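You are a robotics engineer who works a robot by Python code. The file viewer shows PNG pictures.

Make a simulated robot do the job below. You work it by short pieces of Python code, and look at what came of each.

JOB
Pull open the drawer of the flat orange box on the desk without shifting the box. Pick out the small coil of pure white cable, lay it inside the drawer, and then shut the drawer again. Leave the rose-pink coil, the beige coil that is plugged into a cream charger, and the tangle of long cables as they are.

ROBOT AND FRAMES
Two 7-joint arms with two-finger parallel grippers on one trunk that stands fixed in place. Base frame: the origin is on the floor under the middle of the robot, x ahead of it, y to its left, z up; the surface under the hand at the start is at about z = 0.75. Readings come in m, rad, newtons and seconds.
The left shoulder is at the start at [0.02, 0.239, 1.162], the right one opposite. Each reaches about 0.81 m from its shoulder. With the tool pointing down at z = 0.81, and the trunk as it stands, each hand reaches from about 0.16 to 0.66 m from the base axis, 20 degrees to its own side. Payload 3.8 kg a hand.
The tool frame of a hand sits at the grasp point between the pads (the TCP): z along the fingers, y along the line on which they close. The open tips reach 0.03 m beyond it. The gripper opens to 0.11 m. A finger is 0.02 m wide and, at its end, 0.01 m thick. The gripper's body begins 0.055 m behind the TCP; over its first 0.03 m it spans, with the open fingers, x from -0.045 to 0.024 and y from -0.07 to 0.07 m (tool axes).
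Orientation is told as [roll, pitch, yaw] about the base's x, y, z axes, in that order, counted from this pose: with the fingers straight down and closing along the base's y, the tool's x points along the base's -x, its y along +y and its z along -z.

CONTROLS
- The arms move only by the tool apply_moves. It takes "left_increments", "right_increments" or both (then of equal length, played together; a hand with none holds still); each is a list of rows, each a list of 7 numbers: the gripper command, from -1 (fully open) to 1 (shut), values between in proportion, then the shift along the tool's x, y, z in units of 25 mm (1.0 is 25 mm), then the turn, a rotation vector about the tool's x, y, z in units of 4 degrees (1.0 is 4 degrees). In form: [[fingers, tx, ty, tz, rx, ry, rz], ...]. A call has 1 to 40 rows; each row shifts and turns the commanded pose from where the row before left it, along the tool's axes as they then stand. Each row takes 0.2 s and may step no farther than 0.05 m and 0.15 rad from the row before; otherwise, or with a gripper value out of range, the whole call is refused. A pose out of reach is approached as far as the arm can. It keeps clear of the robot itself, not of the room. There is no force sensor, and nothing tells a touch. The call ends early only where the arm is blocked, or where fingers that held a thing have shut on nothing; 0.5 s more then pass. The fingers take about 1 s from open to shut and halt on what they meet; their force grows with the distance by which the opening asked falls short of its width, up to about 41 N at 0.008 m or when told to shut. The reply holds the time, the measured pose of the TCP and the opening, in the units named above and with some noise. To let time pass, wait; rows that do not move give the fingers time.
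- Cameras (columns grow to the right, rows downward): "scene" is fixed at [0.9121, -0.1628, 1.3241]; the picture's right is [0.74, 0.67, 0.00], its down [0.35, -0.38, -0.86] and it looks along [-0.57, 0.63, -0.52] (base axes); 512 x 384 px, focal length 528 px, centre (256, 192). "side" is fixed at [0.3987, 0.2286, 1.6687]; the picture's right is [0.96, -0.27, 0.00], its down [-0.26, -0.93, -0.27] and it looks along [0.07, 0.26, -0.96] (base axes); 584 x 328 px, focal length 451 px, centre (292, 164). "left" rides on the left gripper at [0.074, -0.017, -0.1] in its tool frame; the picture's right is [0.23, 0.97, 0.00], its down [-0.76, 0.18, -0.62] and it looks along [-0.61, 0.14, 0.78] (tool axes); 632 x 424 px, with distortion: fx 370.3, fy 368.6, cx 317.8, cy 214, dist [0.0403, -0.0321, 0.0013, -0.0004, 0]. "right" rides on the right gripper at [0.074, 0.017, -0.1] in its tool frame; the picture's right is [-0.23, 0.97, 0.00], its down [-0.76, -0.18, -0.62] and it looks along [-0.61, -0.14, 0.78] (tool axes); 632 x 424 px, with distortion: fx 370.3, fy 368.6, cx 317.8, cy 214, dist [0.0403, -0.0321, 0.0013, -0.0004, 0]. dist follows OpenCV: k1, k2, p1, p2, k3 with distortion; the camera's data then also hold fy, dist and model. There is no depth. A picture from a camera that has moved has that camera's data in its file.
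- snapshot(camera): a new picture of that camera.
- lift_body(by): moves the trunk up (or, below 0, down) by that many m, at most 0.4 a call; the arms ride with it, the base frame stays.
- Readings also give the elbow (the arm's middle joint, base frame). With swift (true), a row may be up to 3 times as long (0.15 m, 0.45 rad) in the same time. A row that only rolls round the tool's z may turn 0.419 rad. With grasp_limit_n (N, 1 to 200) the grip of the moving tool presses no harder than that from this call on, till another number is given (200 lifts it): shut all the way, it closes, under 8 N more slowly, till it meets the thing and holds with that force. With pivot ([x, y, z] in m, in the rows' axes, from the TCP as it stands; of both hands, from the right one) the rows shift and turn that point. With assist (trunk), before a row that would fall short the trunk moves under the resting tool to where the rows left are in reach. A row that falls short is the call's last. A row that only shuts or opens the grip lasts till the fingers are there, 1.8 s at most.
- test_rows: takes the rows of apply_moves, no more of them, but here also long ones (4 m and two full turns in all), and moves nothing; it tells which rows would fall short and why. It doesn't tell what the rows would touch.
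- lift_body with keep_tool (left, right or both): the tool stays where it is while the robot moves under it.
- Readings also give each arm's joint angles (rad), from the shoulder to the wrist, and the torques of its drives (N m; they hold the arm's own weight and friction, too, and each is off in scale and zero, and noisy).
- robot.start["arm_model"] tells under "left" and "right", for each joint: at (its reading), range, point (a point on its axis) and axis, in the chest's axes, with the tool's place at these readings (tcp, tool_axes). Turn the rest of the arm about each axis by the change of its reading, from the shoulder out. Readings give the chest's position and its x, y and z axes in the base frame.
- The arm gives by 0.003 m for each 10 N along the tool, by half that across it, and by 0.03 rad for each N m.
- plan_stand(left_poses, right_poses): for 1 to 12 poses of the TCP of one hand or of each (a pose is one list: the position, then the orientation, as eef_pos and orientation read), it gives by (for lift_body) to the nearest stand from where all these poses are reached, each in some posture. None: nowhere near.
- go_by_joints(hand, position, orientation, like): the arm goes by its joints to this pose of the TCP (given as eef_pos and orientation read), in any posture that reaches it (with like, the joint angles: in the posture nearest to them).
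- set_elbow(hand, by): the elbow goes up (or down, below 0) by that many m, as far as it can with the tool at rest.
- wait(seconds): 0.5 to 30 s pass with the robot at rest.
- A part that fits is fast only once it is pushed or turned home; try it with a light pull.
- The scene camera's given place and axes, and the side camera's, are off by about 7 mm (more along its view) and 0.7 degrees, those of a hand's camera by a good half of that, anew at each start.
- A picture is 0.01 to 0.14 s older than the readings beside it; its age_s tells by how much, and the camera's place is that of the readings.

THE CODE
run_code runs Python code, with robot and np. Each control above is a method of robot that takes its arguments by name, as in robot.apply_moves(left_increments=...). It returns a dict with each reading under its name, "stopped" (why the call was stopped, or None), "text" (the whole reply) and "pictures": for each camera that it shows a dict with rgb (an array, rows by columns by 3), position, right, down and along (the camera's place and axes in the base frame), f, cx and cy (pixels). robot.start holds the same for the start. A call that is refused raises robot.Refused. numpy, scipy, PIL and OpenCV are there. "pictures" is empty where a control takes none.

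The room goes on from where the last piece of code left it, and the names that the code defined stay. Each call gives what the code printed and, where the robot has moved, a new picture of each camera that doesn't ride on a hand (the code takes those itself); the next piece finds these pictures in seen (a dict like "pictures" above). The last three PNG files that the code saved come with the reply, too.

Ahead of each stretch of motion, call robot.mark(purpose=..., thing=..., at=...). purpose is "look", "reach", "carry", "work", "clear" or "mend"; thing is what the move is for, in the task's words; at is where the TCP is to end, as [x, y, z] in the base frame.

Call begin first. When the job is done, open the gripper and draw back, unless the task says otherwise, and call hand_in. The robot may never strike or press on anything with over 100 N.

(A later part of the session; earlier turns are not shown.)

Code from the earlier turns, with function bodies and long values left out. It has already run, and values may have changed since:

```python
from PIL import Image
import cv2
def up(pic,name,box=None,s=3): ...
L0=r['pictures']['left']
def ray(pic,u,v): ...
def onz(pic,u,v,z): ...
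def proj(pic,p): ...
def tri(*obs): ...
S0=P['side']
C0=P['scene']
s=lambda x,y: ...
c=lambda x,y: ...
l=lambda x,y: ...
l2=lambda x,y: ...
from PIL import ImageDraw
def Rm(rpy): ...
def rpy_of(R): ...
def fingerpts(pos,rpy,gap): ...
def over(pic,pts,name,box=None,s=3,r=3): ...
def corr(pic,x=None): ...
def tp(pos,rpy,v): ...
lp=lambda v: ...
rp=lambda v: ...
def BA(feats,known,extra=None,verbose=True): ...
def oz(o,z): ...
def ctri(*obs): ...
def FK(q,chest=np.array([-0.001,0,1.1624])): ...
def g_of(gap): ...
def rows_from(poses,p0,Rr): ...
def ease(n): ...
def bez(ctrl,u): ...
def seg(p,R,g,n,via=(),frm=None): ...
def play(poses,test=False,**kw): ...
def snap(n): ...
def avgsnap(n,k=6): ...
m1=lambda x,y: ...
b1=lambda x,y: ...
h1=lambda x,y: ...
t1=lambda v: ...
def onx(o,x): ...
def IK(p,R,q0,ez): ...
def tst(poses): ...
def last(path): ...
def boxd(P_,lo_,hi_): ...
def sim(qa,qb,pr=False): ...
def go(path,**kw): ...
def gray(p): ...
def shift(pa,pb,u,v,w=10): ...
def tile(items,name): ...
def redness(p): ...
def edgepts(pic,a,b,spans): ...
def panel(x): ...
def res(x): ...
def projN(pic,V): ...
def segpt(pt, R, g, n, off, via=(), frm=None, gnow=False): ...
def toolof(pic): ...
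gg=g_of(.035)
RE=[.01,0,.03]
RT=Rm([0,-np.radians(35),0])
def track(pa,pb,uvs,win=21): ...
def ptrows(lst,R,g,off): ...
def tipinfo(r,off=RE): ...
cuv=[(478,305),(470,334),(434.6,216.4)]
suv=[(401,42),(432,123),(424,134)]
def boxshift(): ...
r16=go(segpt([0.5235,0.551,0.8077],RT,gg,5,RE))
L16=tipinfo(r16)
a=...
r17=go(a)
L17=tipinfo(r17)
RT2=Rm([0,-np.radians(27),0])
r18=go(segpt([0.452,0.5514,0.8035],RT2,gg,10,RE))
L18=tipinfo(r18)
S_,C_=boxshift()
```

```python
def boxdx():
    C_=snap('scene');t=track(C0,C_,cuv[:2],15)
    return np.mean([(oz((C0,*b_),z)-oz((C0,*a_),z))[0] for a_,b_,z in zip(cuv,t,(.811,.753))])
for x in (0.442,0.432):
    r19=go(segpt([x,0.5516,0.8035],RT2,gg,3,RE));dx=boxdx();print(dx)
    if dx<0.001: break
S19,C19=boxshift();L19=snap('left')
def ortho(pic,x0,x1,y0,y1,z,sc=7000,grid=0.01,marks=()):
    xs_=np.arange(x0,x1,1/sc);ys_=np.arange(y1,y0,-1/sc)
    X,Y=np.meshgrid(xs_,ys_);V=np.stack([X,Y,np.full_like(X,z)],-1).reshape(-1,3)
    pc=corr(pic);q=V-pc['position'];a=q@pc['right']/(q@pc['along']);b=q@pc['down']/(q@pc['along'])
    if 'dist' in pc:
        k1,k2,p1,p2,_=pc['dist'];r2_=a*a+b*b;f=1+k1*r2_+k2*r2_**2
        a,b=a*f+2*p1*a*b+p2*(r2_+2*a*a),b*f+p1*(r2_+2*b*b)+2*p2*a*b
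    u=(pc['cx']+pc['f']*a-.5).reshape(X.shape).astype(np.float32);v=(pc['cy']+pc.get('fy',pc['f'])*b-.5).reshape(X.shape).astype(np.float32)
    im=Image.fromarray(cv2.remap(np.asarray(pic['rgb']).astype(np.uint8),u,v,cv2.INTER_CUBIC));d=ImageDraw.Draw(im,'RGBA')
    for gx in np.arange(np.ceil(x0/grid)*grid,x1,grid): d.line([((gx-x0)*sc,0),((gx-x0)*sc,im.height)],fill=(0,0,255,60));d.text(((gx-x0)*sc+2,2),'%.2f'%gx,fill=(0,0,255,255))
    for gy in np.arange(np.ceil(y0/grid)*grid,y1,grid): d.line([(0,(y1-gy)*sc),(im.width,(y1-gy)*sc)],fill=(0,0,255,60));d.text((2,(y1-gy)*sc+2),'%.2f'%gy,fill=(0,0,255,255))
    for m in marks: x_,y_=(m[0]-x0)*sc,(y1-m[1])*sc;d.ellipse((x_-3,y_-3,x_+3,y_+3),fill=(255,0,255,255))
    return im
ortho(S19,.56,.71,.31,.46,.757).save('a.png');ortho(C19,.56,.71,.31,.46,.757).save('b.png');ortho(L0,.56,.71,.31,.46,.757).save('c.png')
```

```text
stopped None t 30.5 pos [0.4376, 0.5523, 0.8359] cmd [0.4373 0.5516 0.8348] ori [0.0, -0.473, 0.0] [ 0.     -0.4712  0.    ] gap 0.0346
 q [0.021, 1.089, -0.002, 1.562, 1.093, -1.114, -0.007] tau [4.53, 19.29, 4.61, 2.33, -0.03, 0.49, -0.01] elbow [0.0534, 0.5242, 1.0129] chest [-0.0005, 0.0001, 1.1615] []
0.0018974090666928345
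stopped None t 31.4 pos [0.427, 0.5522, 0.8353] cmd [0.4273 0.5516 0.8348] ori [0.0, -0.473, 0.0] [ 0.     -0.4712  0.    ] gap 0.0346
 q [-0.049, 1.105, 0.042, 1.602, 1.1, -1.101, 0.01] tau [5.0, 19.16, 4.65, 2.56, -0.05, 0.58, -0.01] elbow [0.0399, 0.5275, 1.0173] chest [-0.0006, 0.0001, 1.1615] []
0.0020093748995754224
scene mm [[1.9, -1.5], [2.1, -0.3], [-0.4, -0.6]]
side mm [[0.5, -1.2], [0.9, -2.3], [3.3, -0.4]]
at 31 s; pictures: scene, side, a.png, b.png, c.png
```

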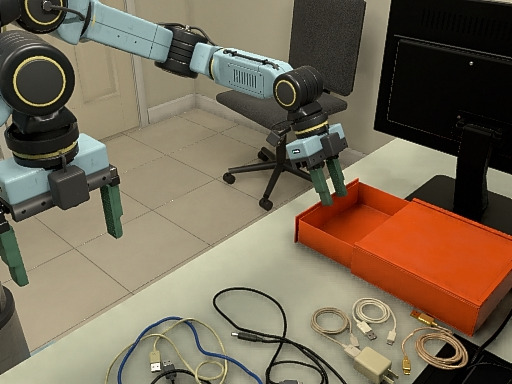

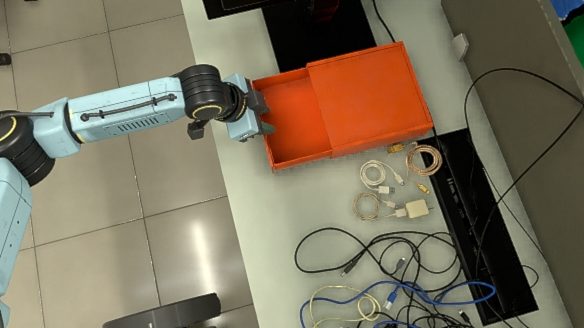

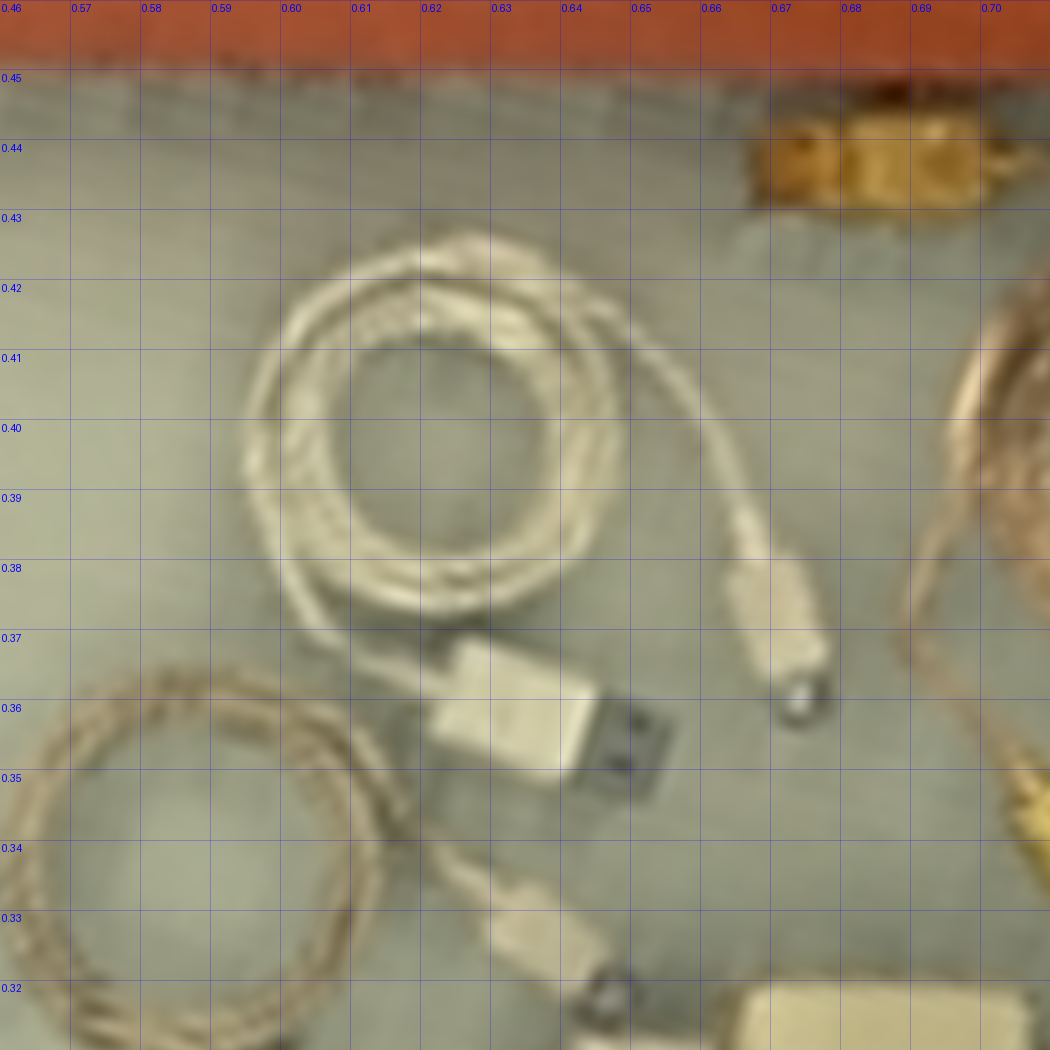

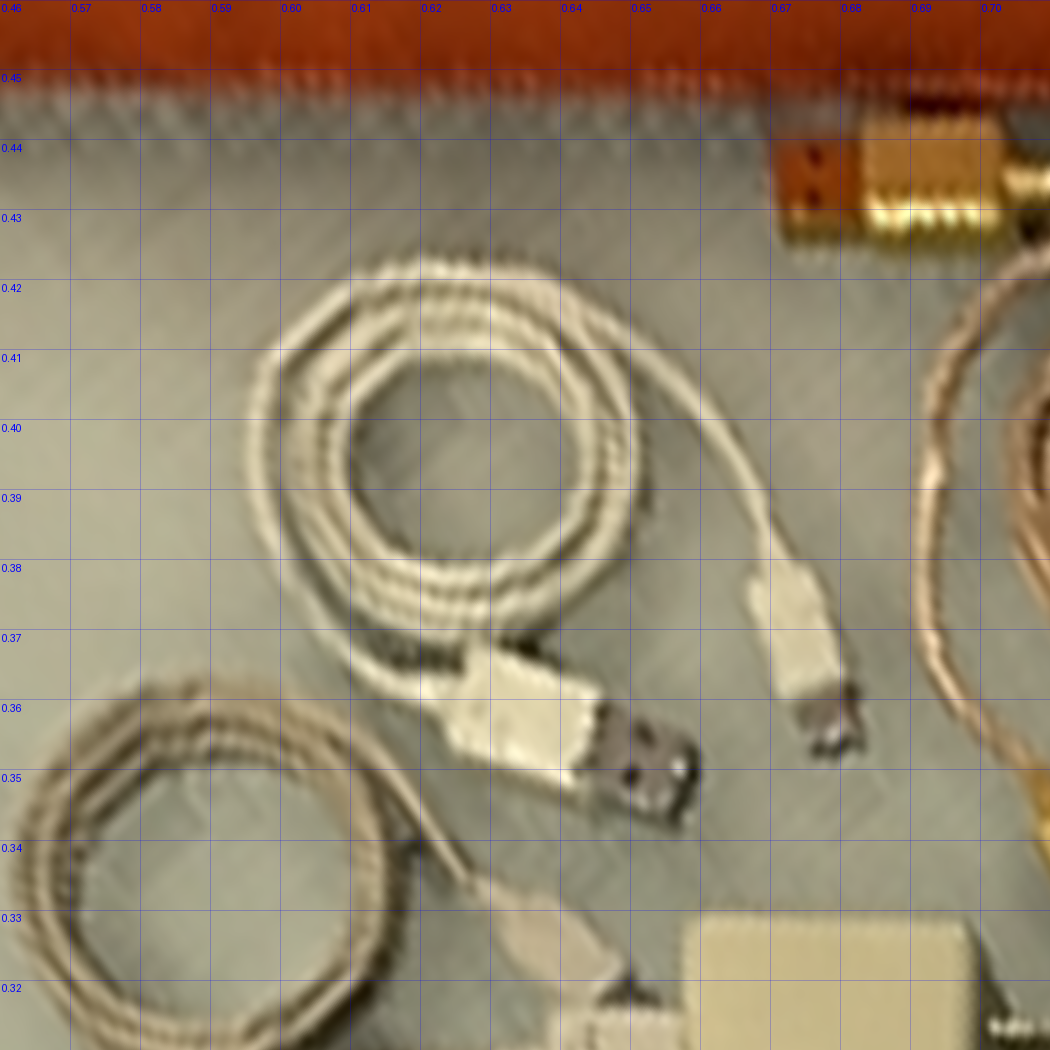

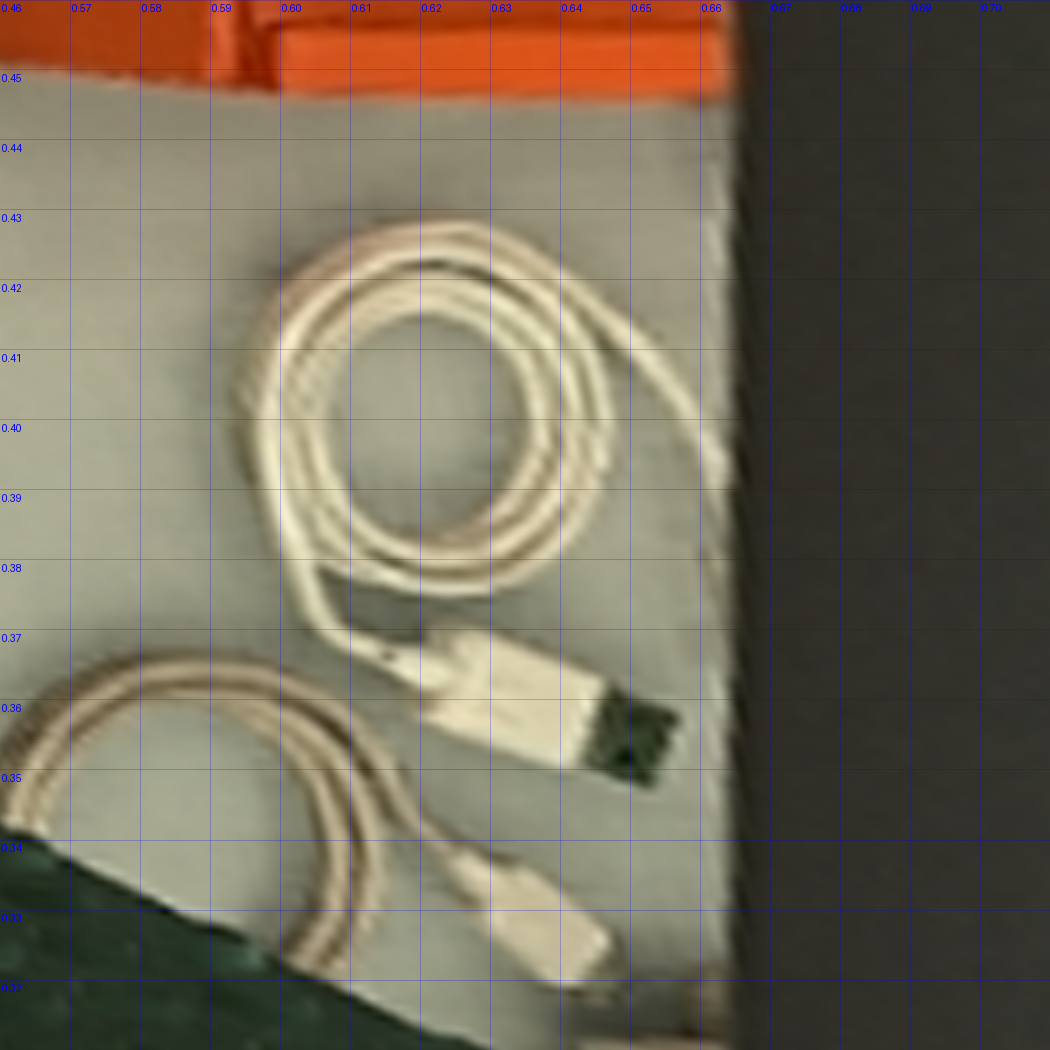

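```python
GP=[0.005,0,0.03]   # point of the pads' lower edge that meets the ring
cc=np.array([0.623,0.398])
for yaw in (48,40,15):
  for tilt in (12,13,14,15,16,18):
    R=Rm([0,-np.radians(tilt),np.radians(yaw)])
    a=segpt([*(cc-0.012*np.array([np.cos(np.radians(yaw)),np.sin(np.radians(yaw))])),0.80],R,g_of(.062),14,GP,via=[[0.45,0.55,0.88],[0.58,0.38,0.90]])
    b=segpt([*cc,0.751],R,g_of(.062),6,GP,frm=last(a))
    print(yaw,tilt,np.linalg.norm(b[-1][0]-0.19*R[:,2]-[0.019,0.239,1.1615]).round(4),tst(a+b)[:130])
```

```text
48 12 0.622 every row is in reach
48 13 0.6193 every row is in reach
48 14 0.6166 every row is in reach
48 15 0.6141 every row is in reach
48 16 0.6115 every row is in reach
48 18 0.6066 every row is in reach
40 12 0.6192 every row is in reach
40 13 0.6162 every row is in reach
40 14 0.6133 every row is in reach
40 15 0.6104 every row is in reach
40 16 0.6076 every row is in reach
40 18 0.6021 every row is in reach
15 12 0.6152 every row is in reach
15 13 0.6119 every row is in reach
15 14 0.6086 every row is in reach
15 15 0.6053 every row is in reach
15 16 0.6021 every row is in reach
15 18 0.5958 every row is in reach
at 31 s; pictures: scene, side
```

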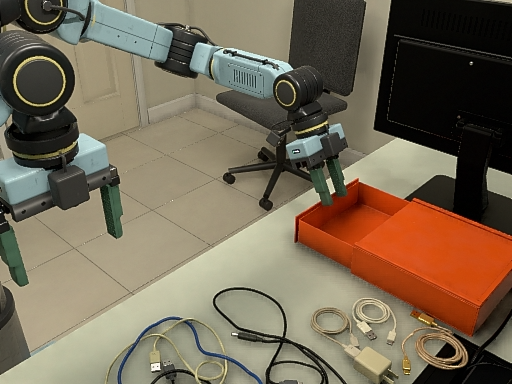

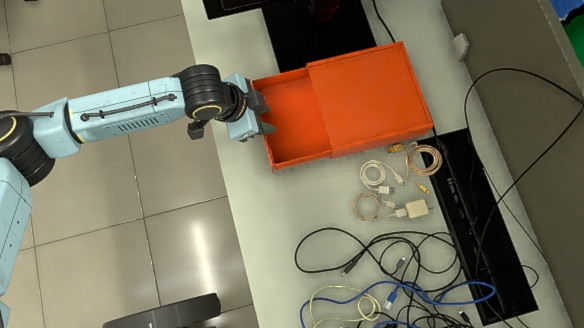

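```python
YC=np.radians(46);RC=Rm([0,-np.radians(15),YC]);fw=np.array([np.cos(YC),np.sin(YC)])
def clear(path):
    out=[]
    for p,R,g in path:
        h=(1-g)/2*.11/2
        T=np.array([[x,sy*(h+t),z] for x in(-.01,.01) for sy in(-1,1) for t,z in((0,.03),(.01,.03),(.014,.005),(.016,-.02),(.016,-.05))]+[[x,y,-.055] for x in(-.045,.024) for y in(-.07,-.035,0,.035,.07)]+[[.09,-.017,-.085]])
        P_=p+T@R.T
        out.append([*(p+R@GP),boxd(P_,[.546,.451,.75],[.76,.65,.815]),boxd(P_,[.423,.453,.75],[.427,.65,.811]),boxd(P_,[.423,.459,.75],[.55,.463,.803]),boxd(P_,[.423,.64,.75],[.55,.644,.803])])
    return np.array(out)
a=segpt([*(cc-0.007*fw),0.782],RC,g_of(.063),16,GP,via=[[0.45,0.55,0.868],[0.60,0.385,0.885]])
print(clear(a))
robot.mark(purpose='reach',thing='small coil of pure white cable',at=(np.r_[cc,0.752]-RC@GP).tolist())
r20=go(a)
L20=tipinfo(r20,GP);up(L20,'a.png',None,2.4)
S20,C20=boxshift()
f2=fingerpts(r20['left_eef_pos'],r20['left_orientation'],r20['left_finger_gap']);print(np.array(f2))
over(corr(C20),f2,'b.png',(300,230,450,380),7)
ortho(L20,.56,.71,.31,.46,.755,marks=f2).save('c.png')
```

```text
[[0.437  0.5515 0.8078 0.0954 0.0053 0.0608 0.061 ]
 [0.4389 0.5505 0.8135 0.0928 0.0065 0.0599 0.0621]
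 [0.4435 0.5472 0.8218 0.088  0.013  0.0577 0.0664]
 [0.4518 0.5402 0.8313 0.0804 0.0244 0.0541 0.0755]
 [0.4646 0.5283 0.8408 0.0703 0.0387 0.0499 0.0896]
 [0.4818 0.5117 0.8489 0.0589 0.0551 0.0475 0.1069]
 [0.5027 0.4912 0.8542 0.0496 0.073  0.05   0.126 ]
 [0.5256 0.4687 0.8558 0.0429 0.0912 0.0536 0.1458]
 [0.5486 0.4465 0.8532 0.0383 0.1086 0.0481 0.1645]
 [0.5698 0.4267 0.8461 0.0288 0.1239 0.0409 0.1809]
 [0.5876 0.4111 0.8352 0.0214 0.1294 0.0377 0.1947]
 [0.601  0.4006 0.8218 0.0151 0.1312 0.0418 0.2045]
 [0.61   0.3949 0.8075 0.0165 0.1317 0.0477 0.2046]
 [0.6151 0.3929 0.7946 0.0187 0.1309 0.051  0.2017]
 [0.6175 0.3928 0.7854 0.0189 0.1297 0.0507 0.1987]
 [0.6181 0.393  0.782  0.0188 0.1291 0.0505 0.1975]]
stopped None t 35.3 pos [0.616, 0.3902, 0.8126] cmd [0.6161 0.3909 0.8123] ori [0.003, -0.264, 0.795] [-0.     -0.2618  0.8029] gap 0.0634
 q [0.951, 0.396, -0.51, 0.782, 0.438, -1.44, 0.848] tau [11.57, 4.71, 2.26, 4.0, -0.17, 0.12, 0.07] elbow [0.2819, 0.3501, 1.0045] chest [-0.0005, 0.0001, 1.1615] []
tip read [0.618  0.3924 0.7823] cam [0.6162 0.3917 0.7825]
scene mm [[1.9, -1.2], [2.0, -0.2], [-4.1, -1.0]]
side mm [[0.5, -1.3], [0.8, -1.8], [2.9, -0.1]]
[[0.6508 0.3806 0.7862]
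 [0.658  0.3736 0.7861]
 [0.6373 0.3668 0.7809]
 [0.6444 0.3598 0.7809]
 [0.6055 0.4249 0.7863]
 [0.5984 0.4319 0.7864]
 [0.592  0.4111 0.7811]
 [0.5849 0.4181 0.7812]]
at 35 s; pictures: scene, side, a.png, b.png, c.png
```

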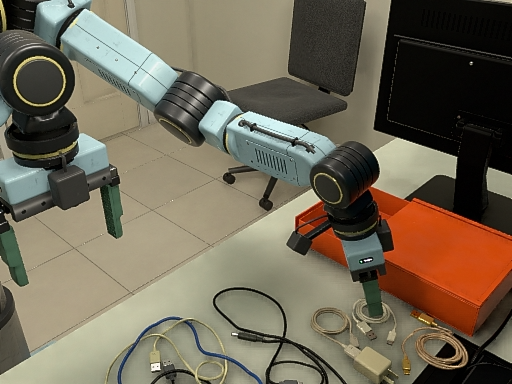

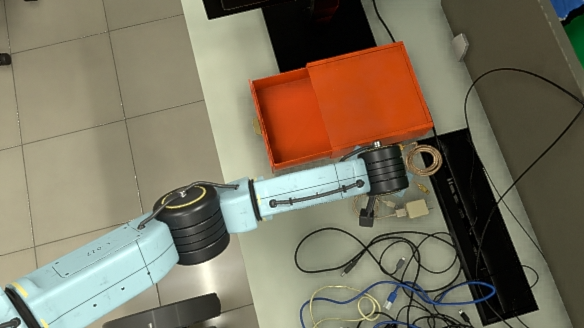

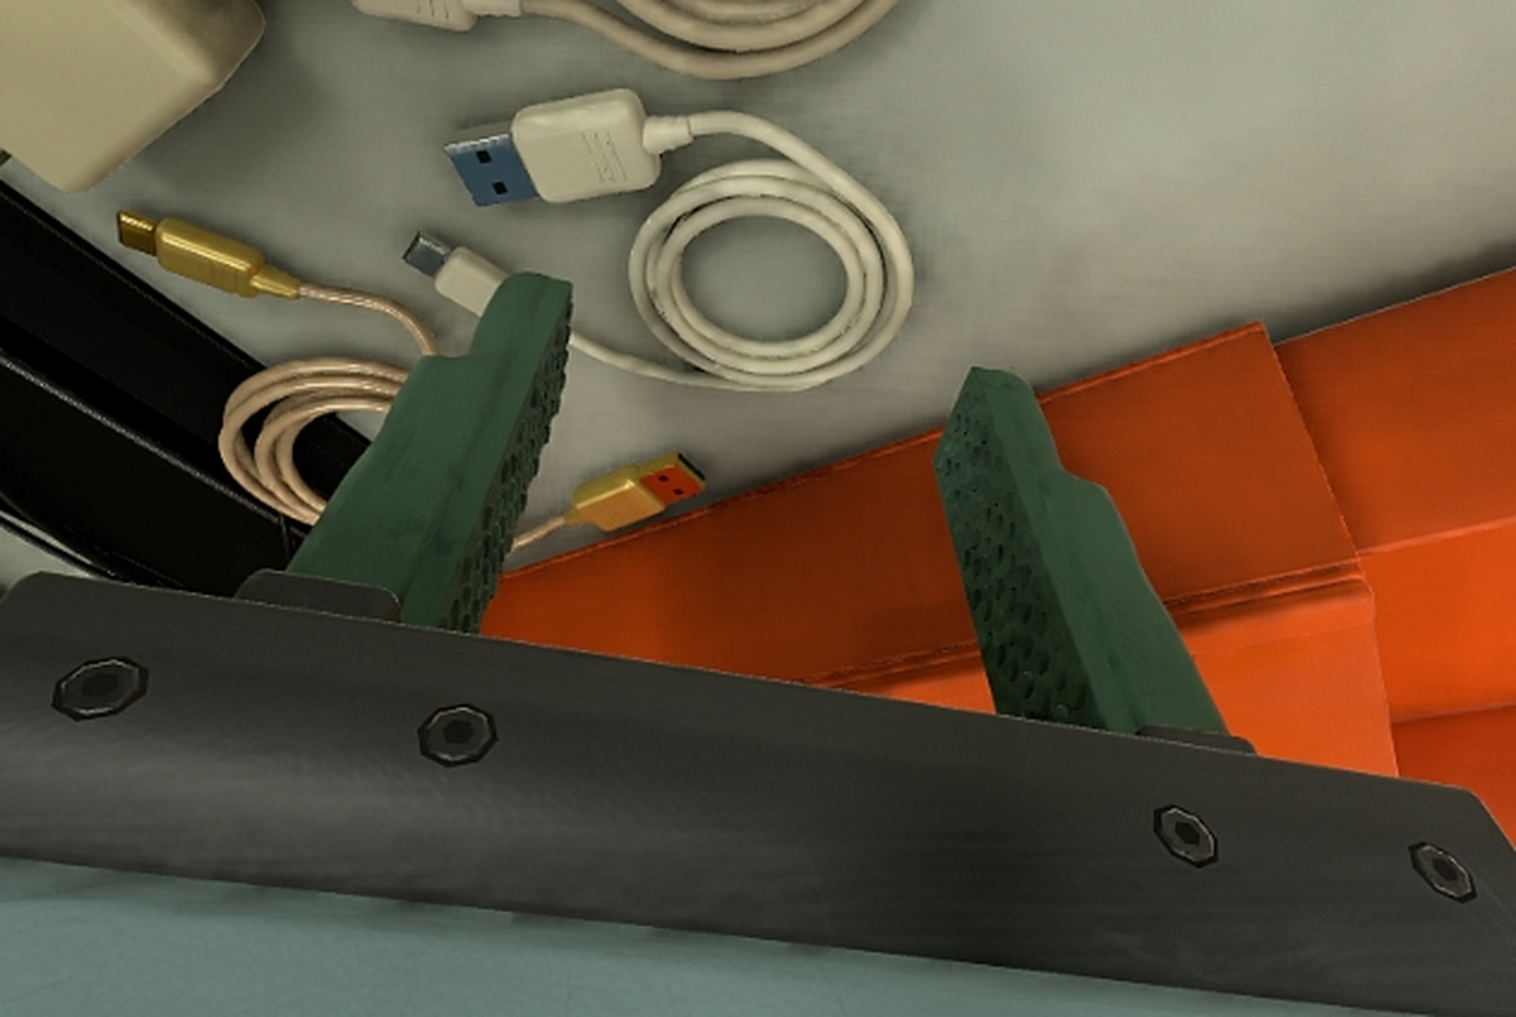

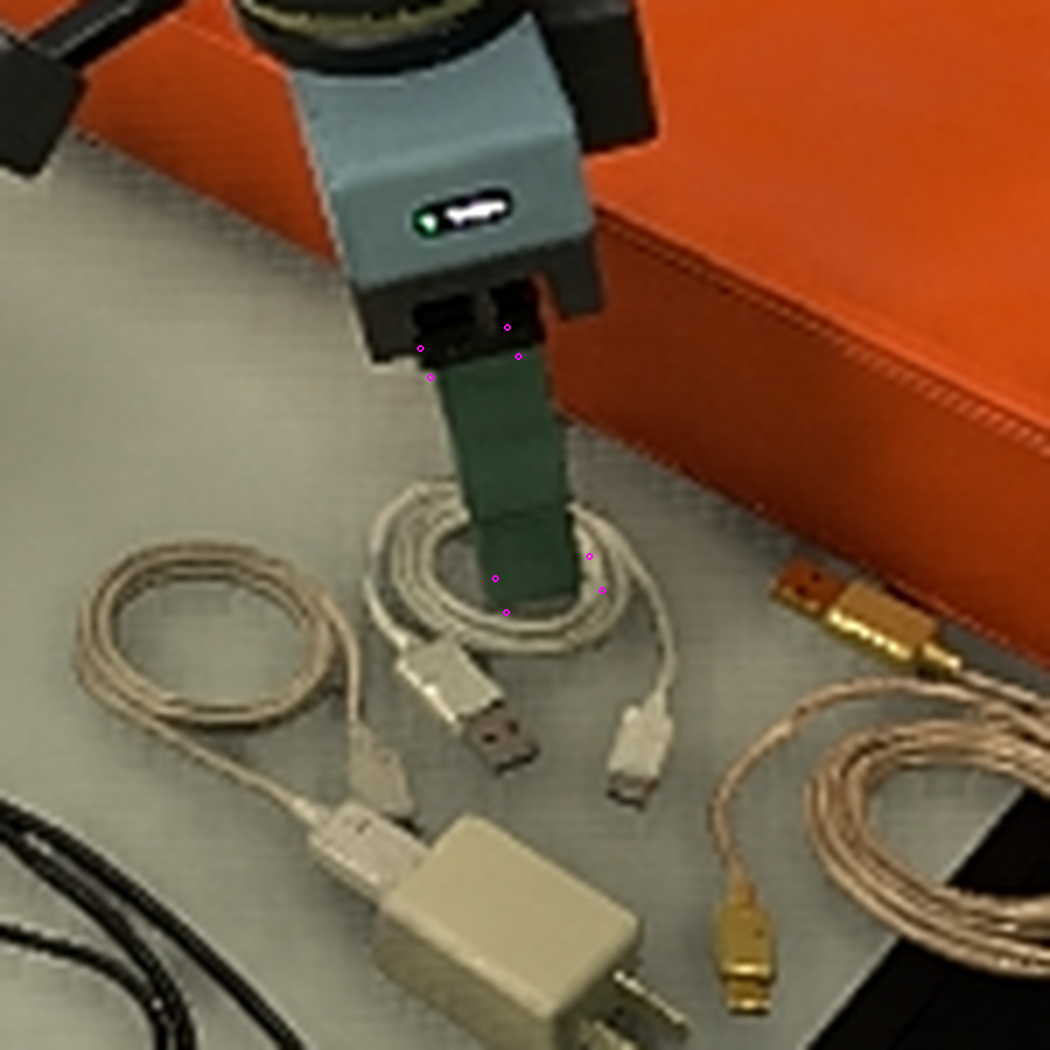

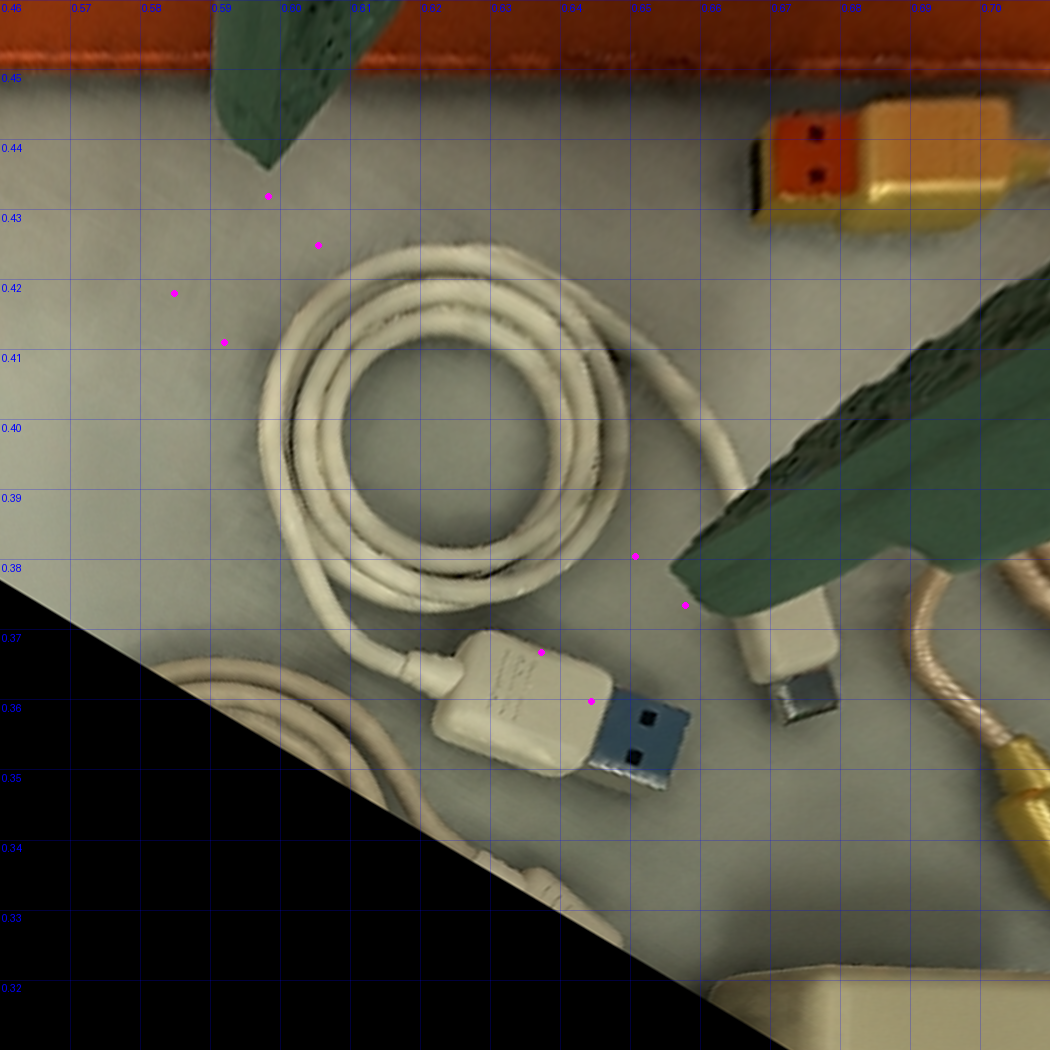

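```python
gc=np.array([0.6240,0.3998,0.7524])
r21=go(segpt(gc,RC,g_of(.060),7,GP,via=[[0.6235,0.399,0.763]],gnow=True))
L21=tipinfo(r21,GP);tile([(L21,(150,50,470,250),4.6)],'a.png')
C21=snap('scene');f2=fingerpts(r21['left_eef_pos'],r21['left_orientation'],r21['left_finger_gap']);print(np.array(f2))
over(corr(C21),f2,'b.png',(320,250,430,360),9)
p_,R_=toolof(L21)
ortho(L21,.56,.71,.31,.46,.755,marks=fingerpts(p_,rpy_of(R_),r21['left_finger_gap'])).save('c.png')
```

```text
stopped None t 37.2 pos [0.6222, 0.3975, 0.7837] cmd [0.622  0.3977 0.7827] ori [0.002, -0.263, 0.805] [ 0.     -0.2618  0.8029] gap 0.0595
 q [0.997, 0.346, -0.515, 0.572, 0.424, -1.302, 0.803] tau [11.38, 4.18, 1.42, 3.84, -0.2, 0.14, 0.01] elbow [0.2907, 0.3351, 1.0175] chest [-0.0005, 0.0001, 1.1615] []
tip read [0.6242 0.3997 0.7534] cam [0.6226 0.3988 0.753 ]
[[0.6557 0.3895 0.7573]
 [0.6629 0.3826 0.7573]
 [0.6423 0.3756 0.7521]
 [0.6495 0.3687 0.7521]
 [0.6128 0.4307 0.7574]
 [0.6056 0.4377 0.7574]
 [0.5994 0.4168 0.7522]
 [0.5922 0.4237 0.7522]]
at 37 s; pictures: scene, side, a.png, b.png, c.png
```

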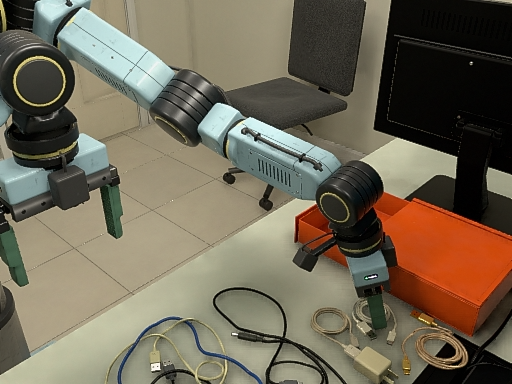

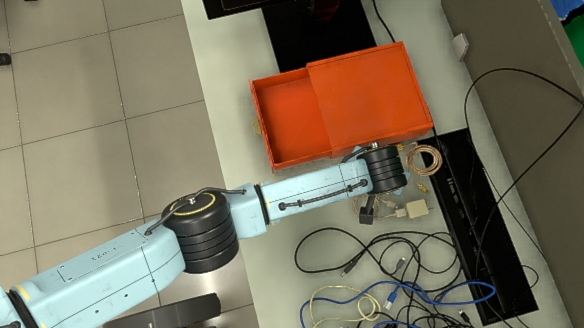

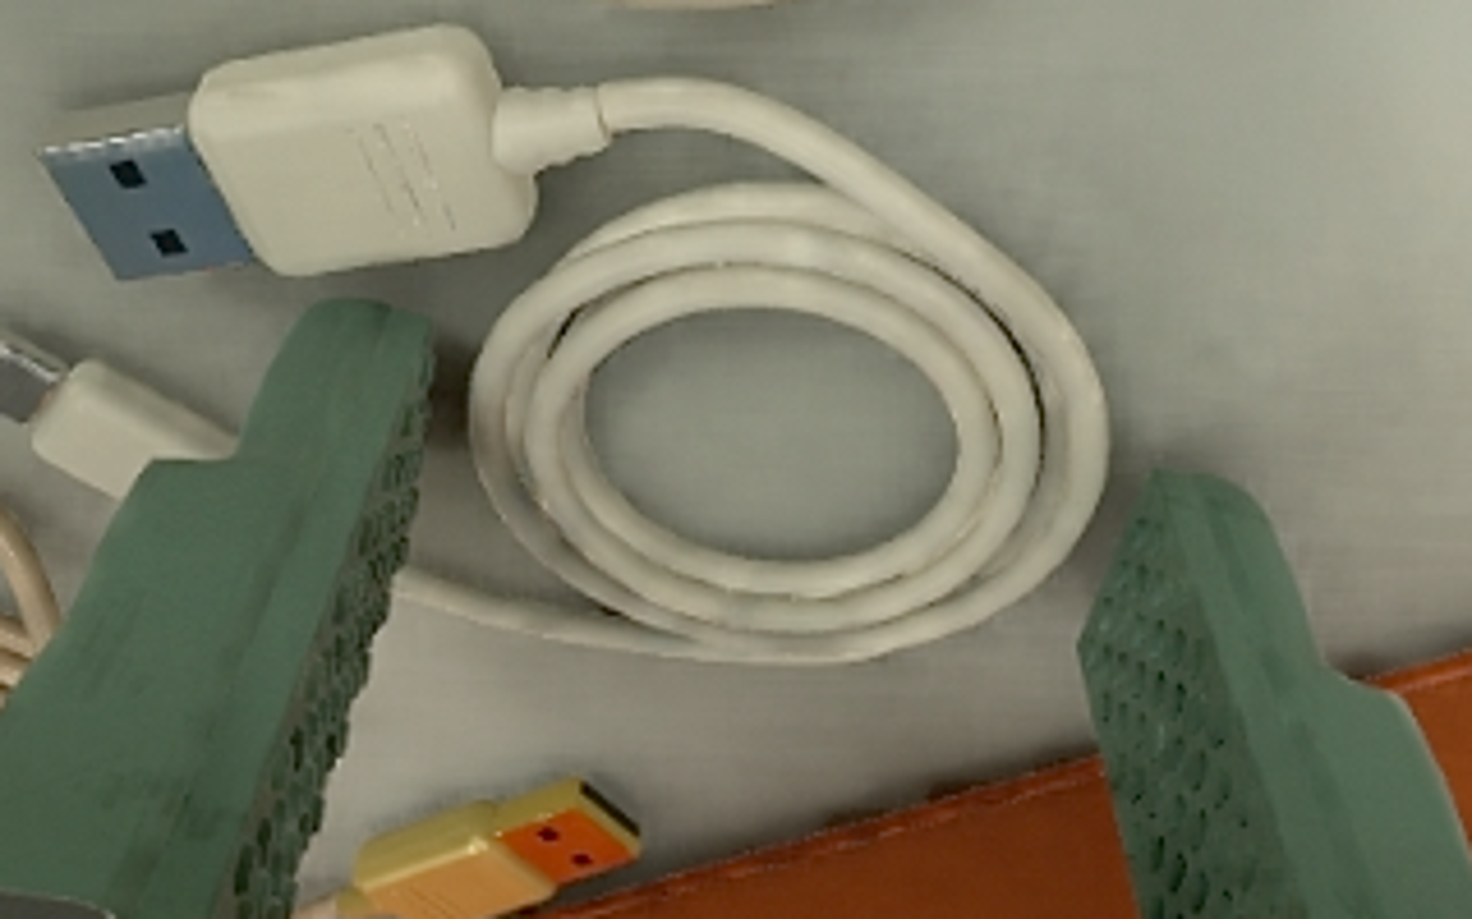

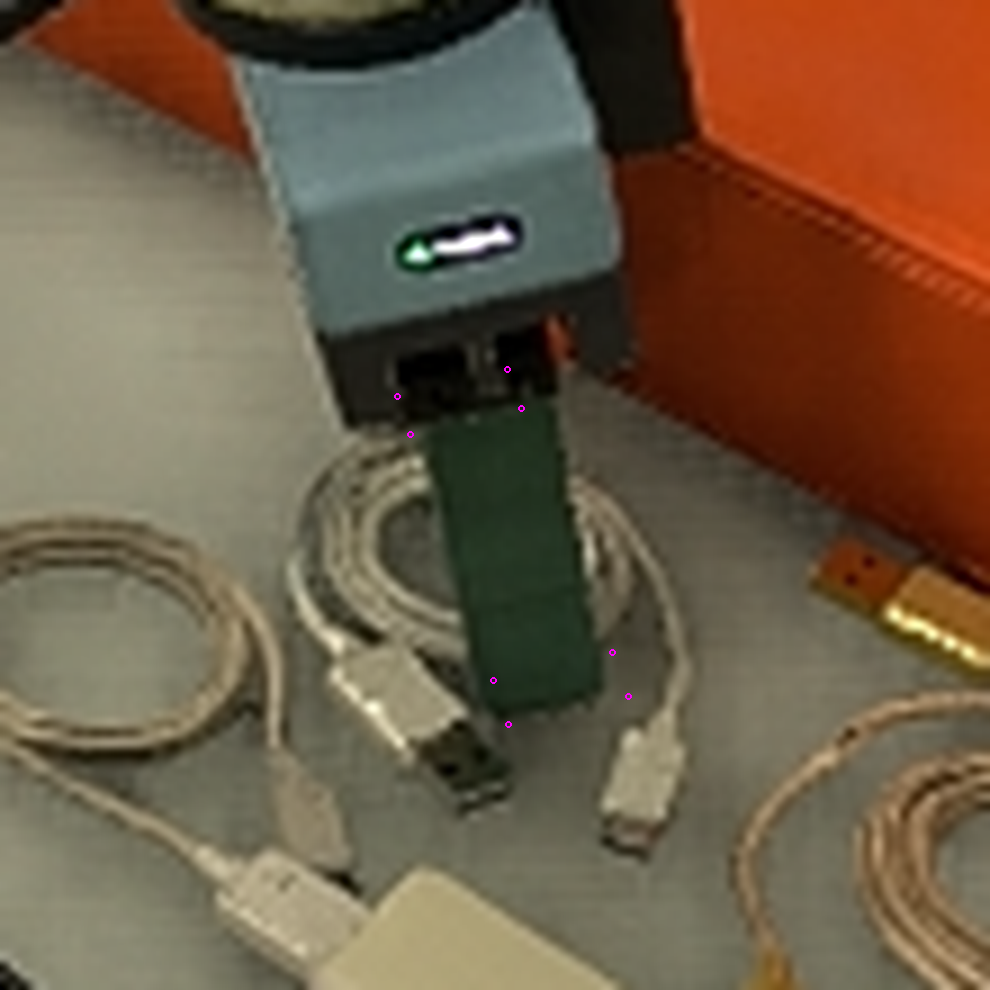

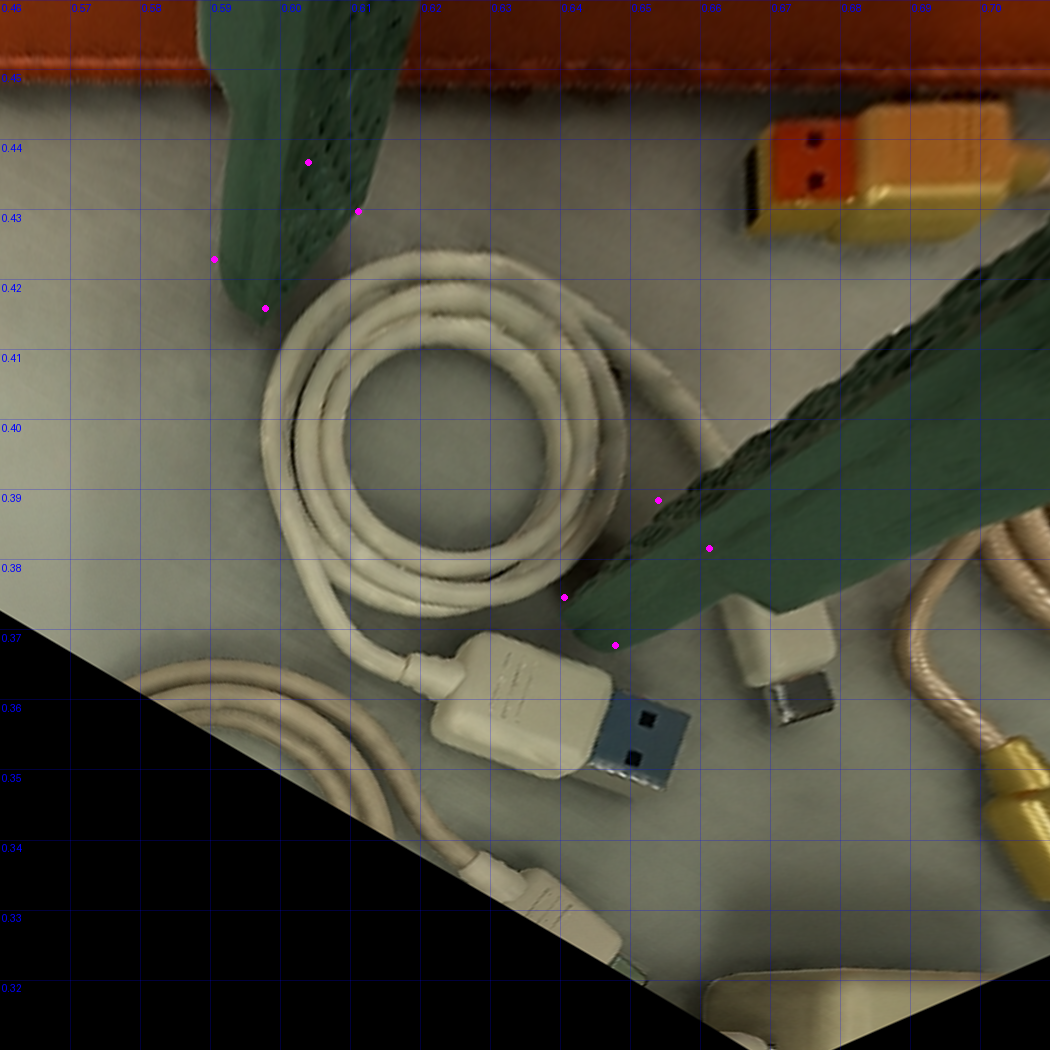

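```python
gc2=gc+[-0.0004,-0.0004,-0.001]
r22=go(ptrows([gc2],RC,g_of(.060),GP)+ptrows([gc2],RC,1.0,GP),grasp_limit_n=7)
L22=tipinfo(r22,GP);tile([(L22,(150,50,470,250),4)],'a.png')
if r22['left_finger_gap']>0.03:
    robot.mark(purpose='carry',thing='small coil of pure white cable, into the drawer',at=[0.475,0.555,0.79])
    r23=go(segpt(gc2+[-0.002,0,0.022],RC,1.0,5,GP))
    L23=tipinfo(r23,GP);tile([(L23,(150,50,470,250),4)],'b.png')
    C23=snap('scene');up(C23,'c.png',(310,240,430,360),8)
```

```text
stopped None t 41.3 pos [0.6204, 0.3967, 0.7837] cmd [0.6216 0.3973 0.7817] ori [-0.003, -0.267, 0.805] [ 0.     -0.2618  0.8029] gap 0.0134
 q [0.99, 0.349, -0.511, 0.585, 0.424, -1.3, 0.805] tau [10.63, 3.58, 1.9, 3.65, -0.16, 0.1, 0.04] elbow [0.2929, 0.3339, 1.0137] chest [-0.0007, -0.0001, 1.1615] []
tip read [0.6226 0.3989 0.7534] cam [0.6236 0.3982 0.7532]
at 41 s; pictures: scene, side, a.png
```

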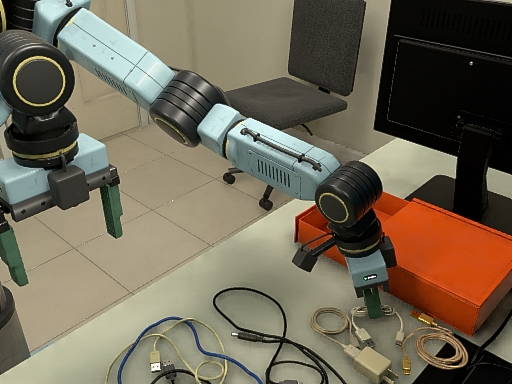

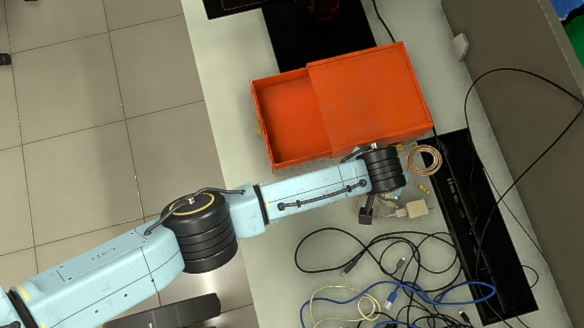

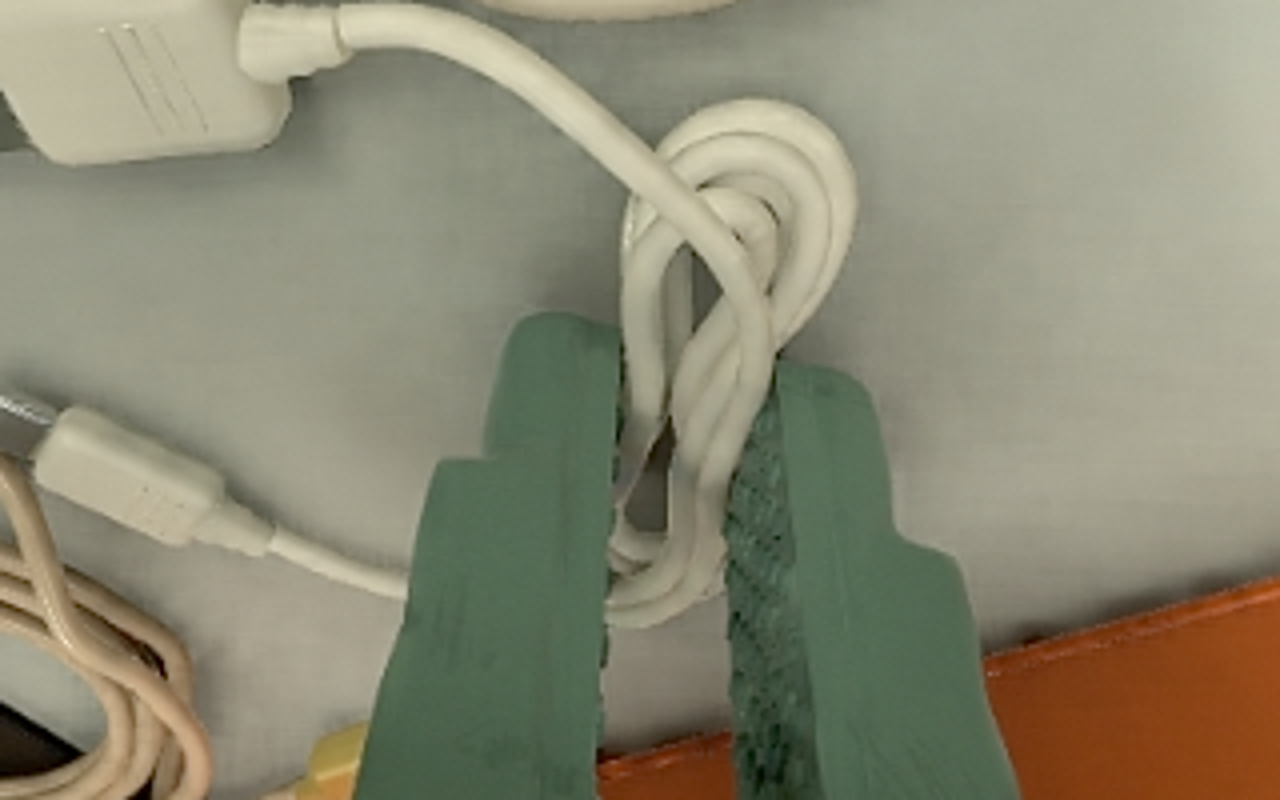

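```python
L22=snap('left');C22=snap('scene');S22=snap('side')
up(L22,'a.png',None,2.4)
tile([(C0,(300,280,480,384),4.4),(C22,(300,280,480,384),4.4)],'b.png')
up(C22,'c.png',(325,270,435,380),10)
```

```text
at 41 s; pictures: a.png, b.png, c.png
```

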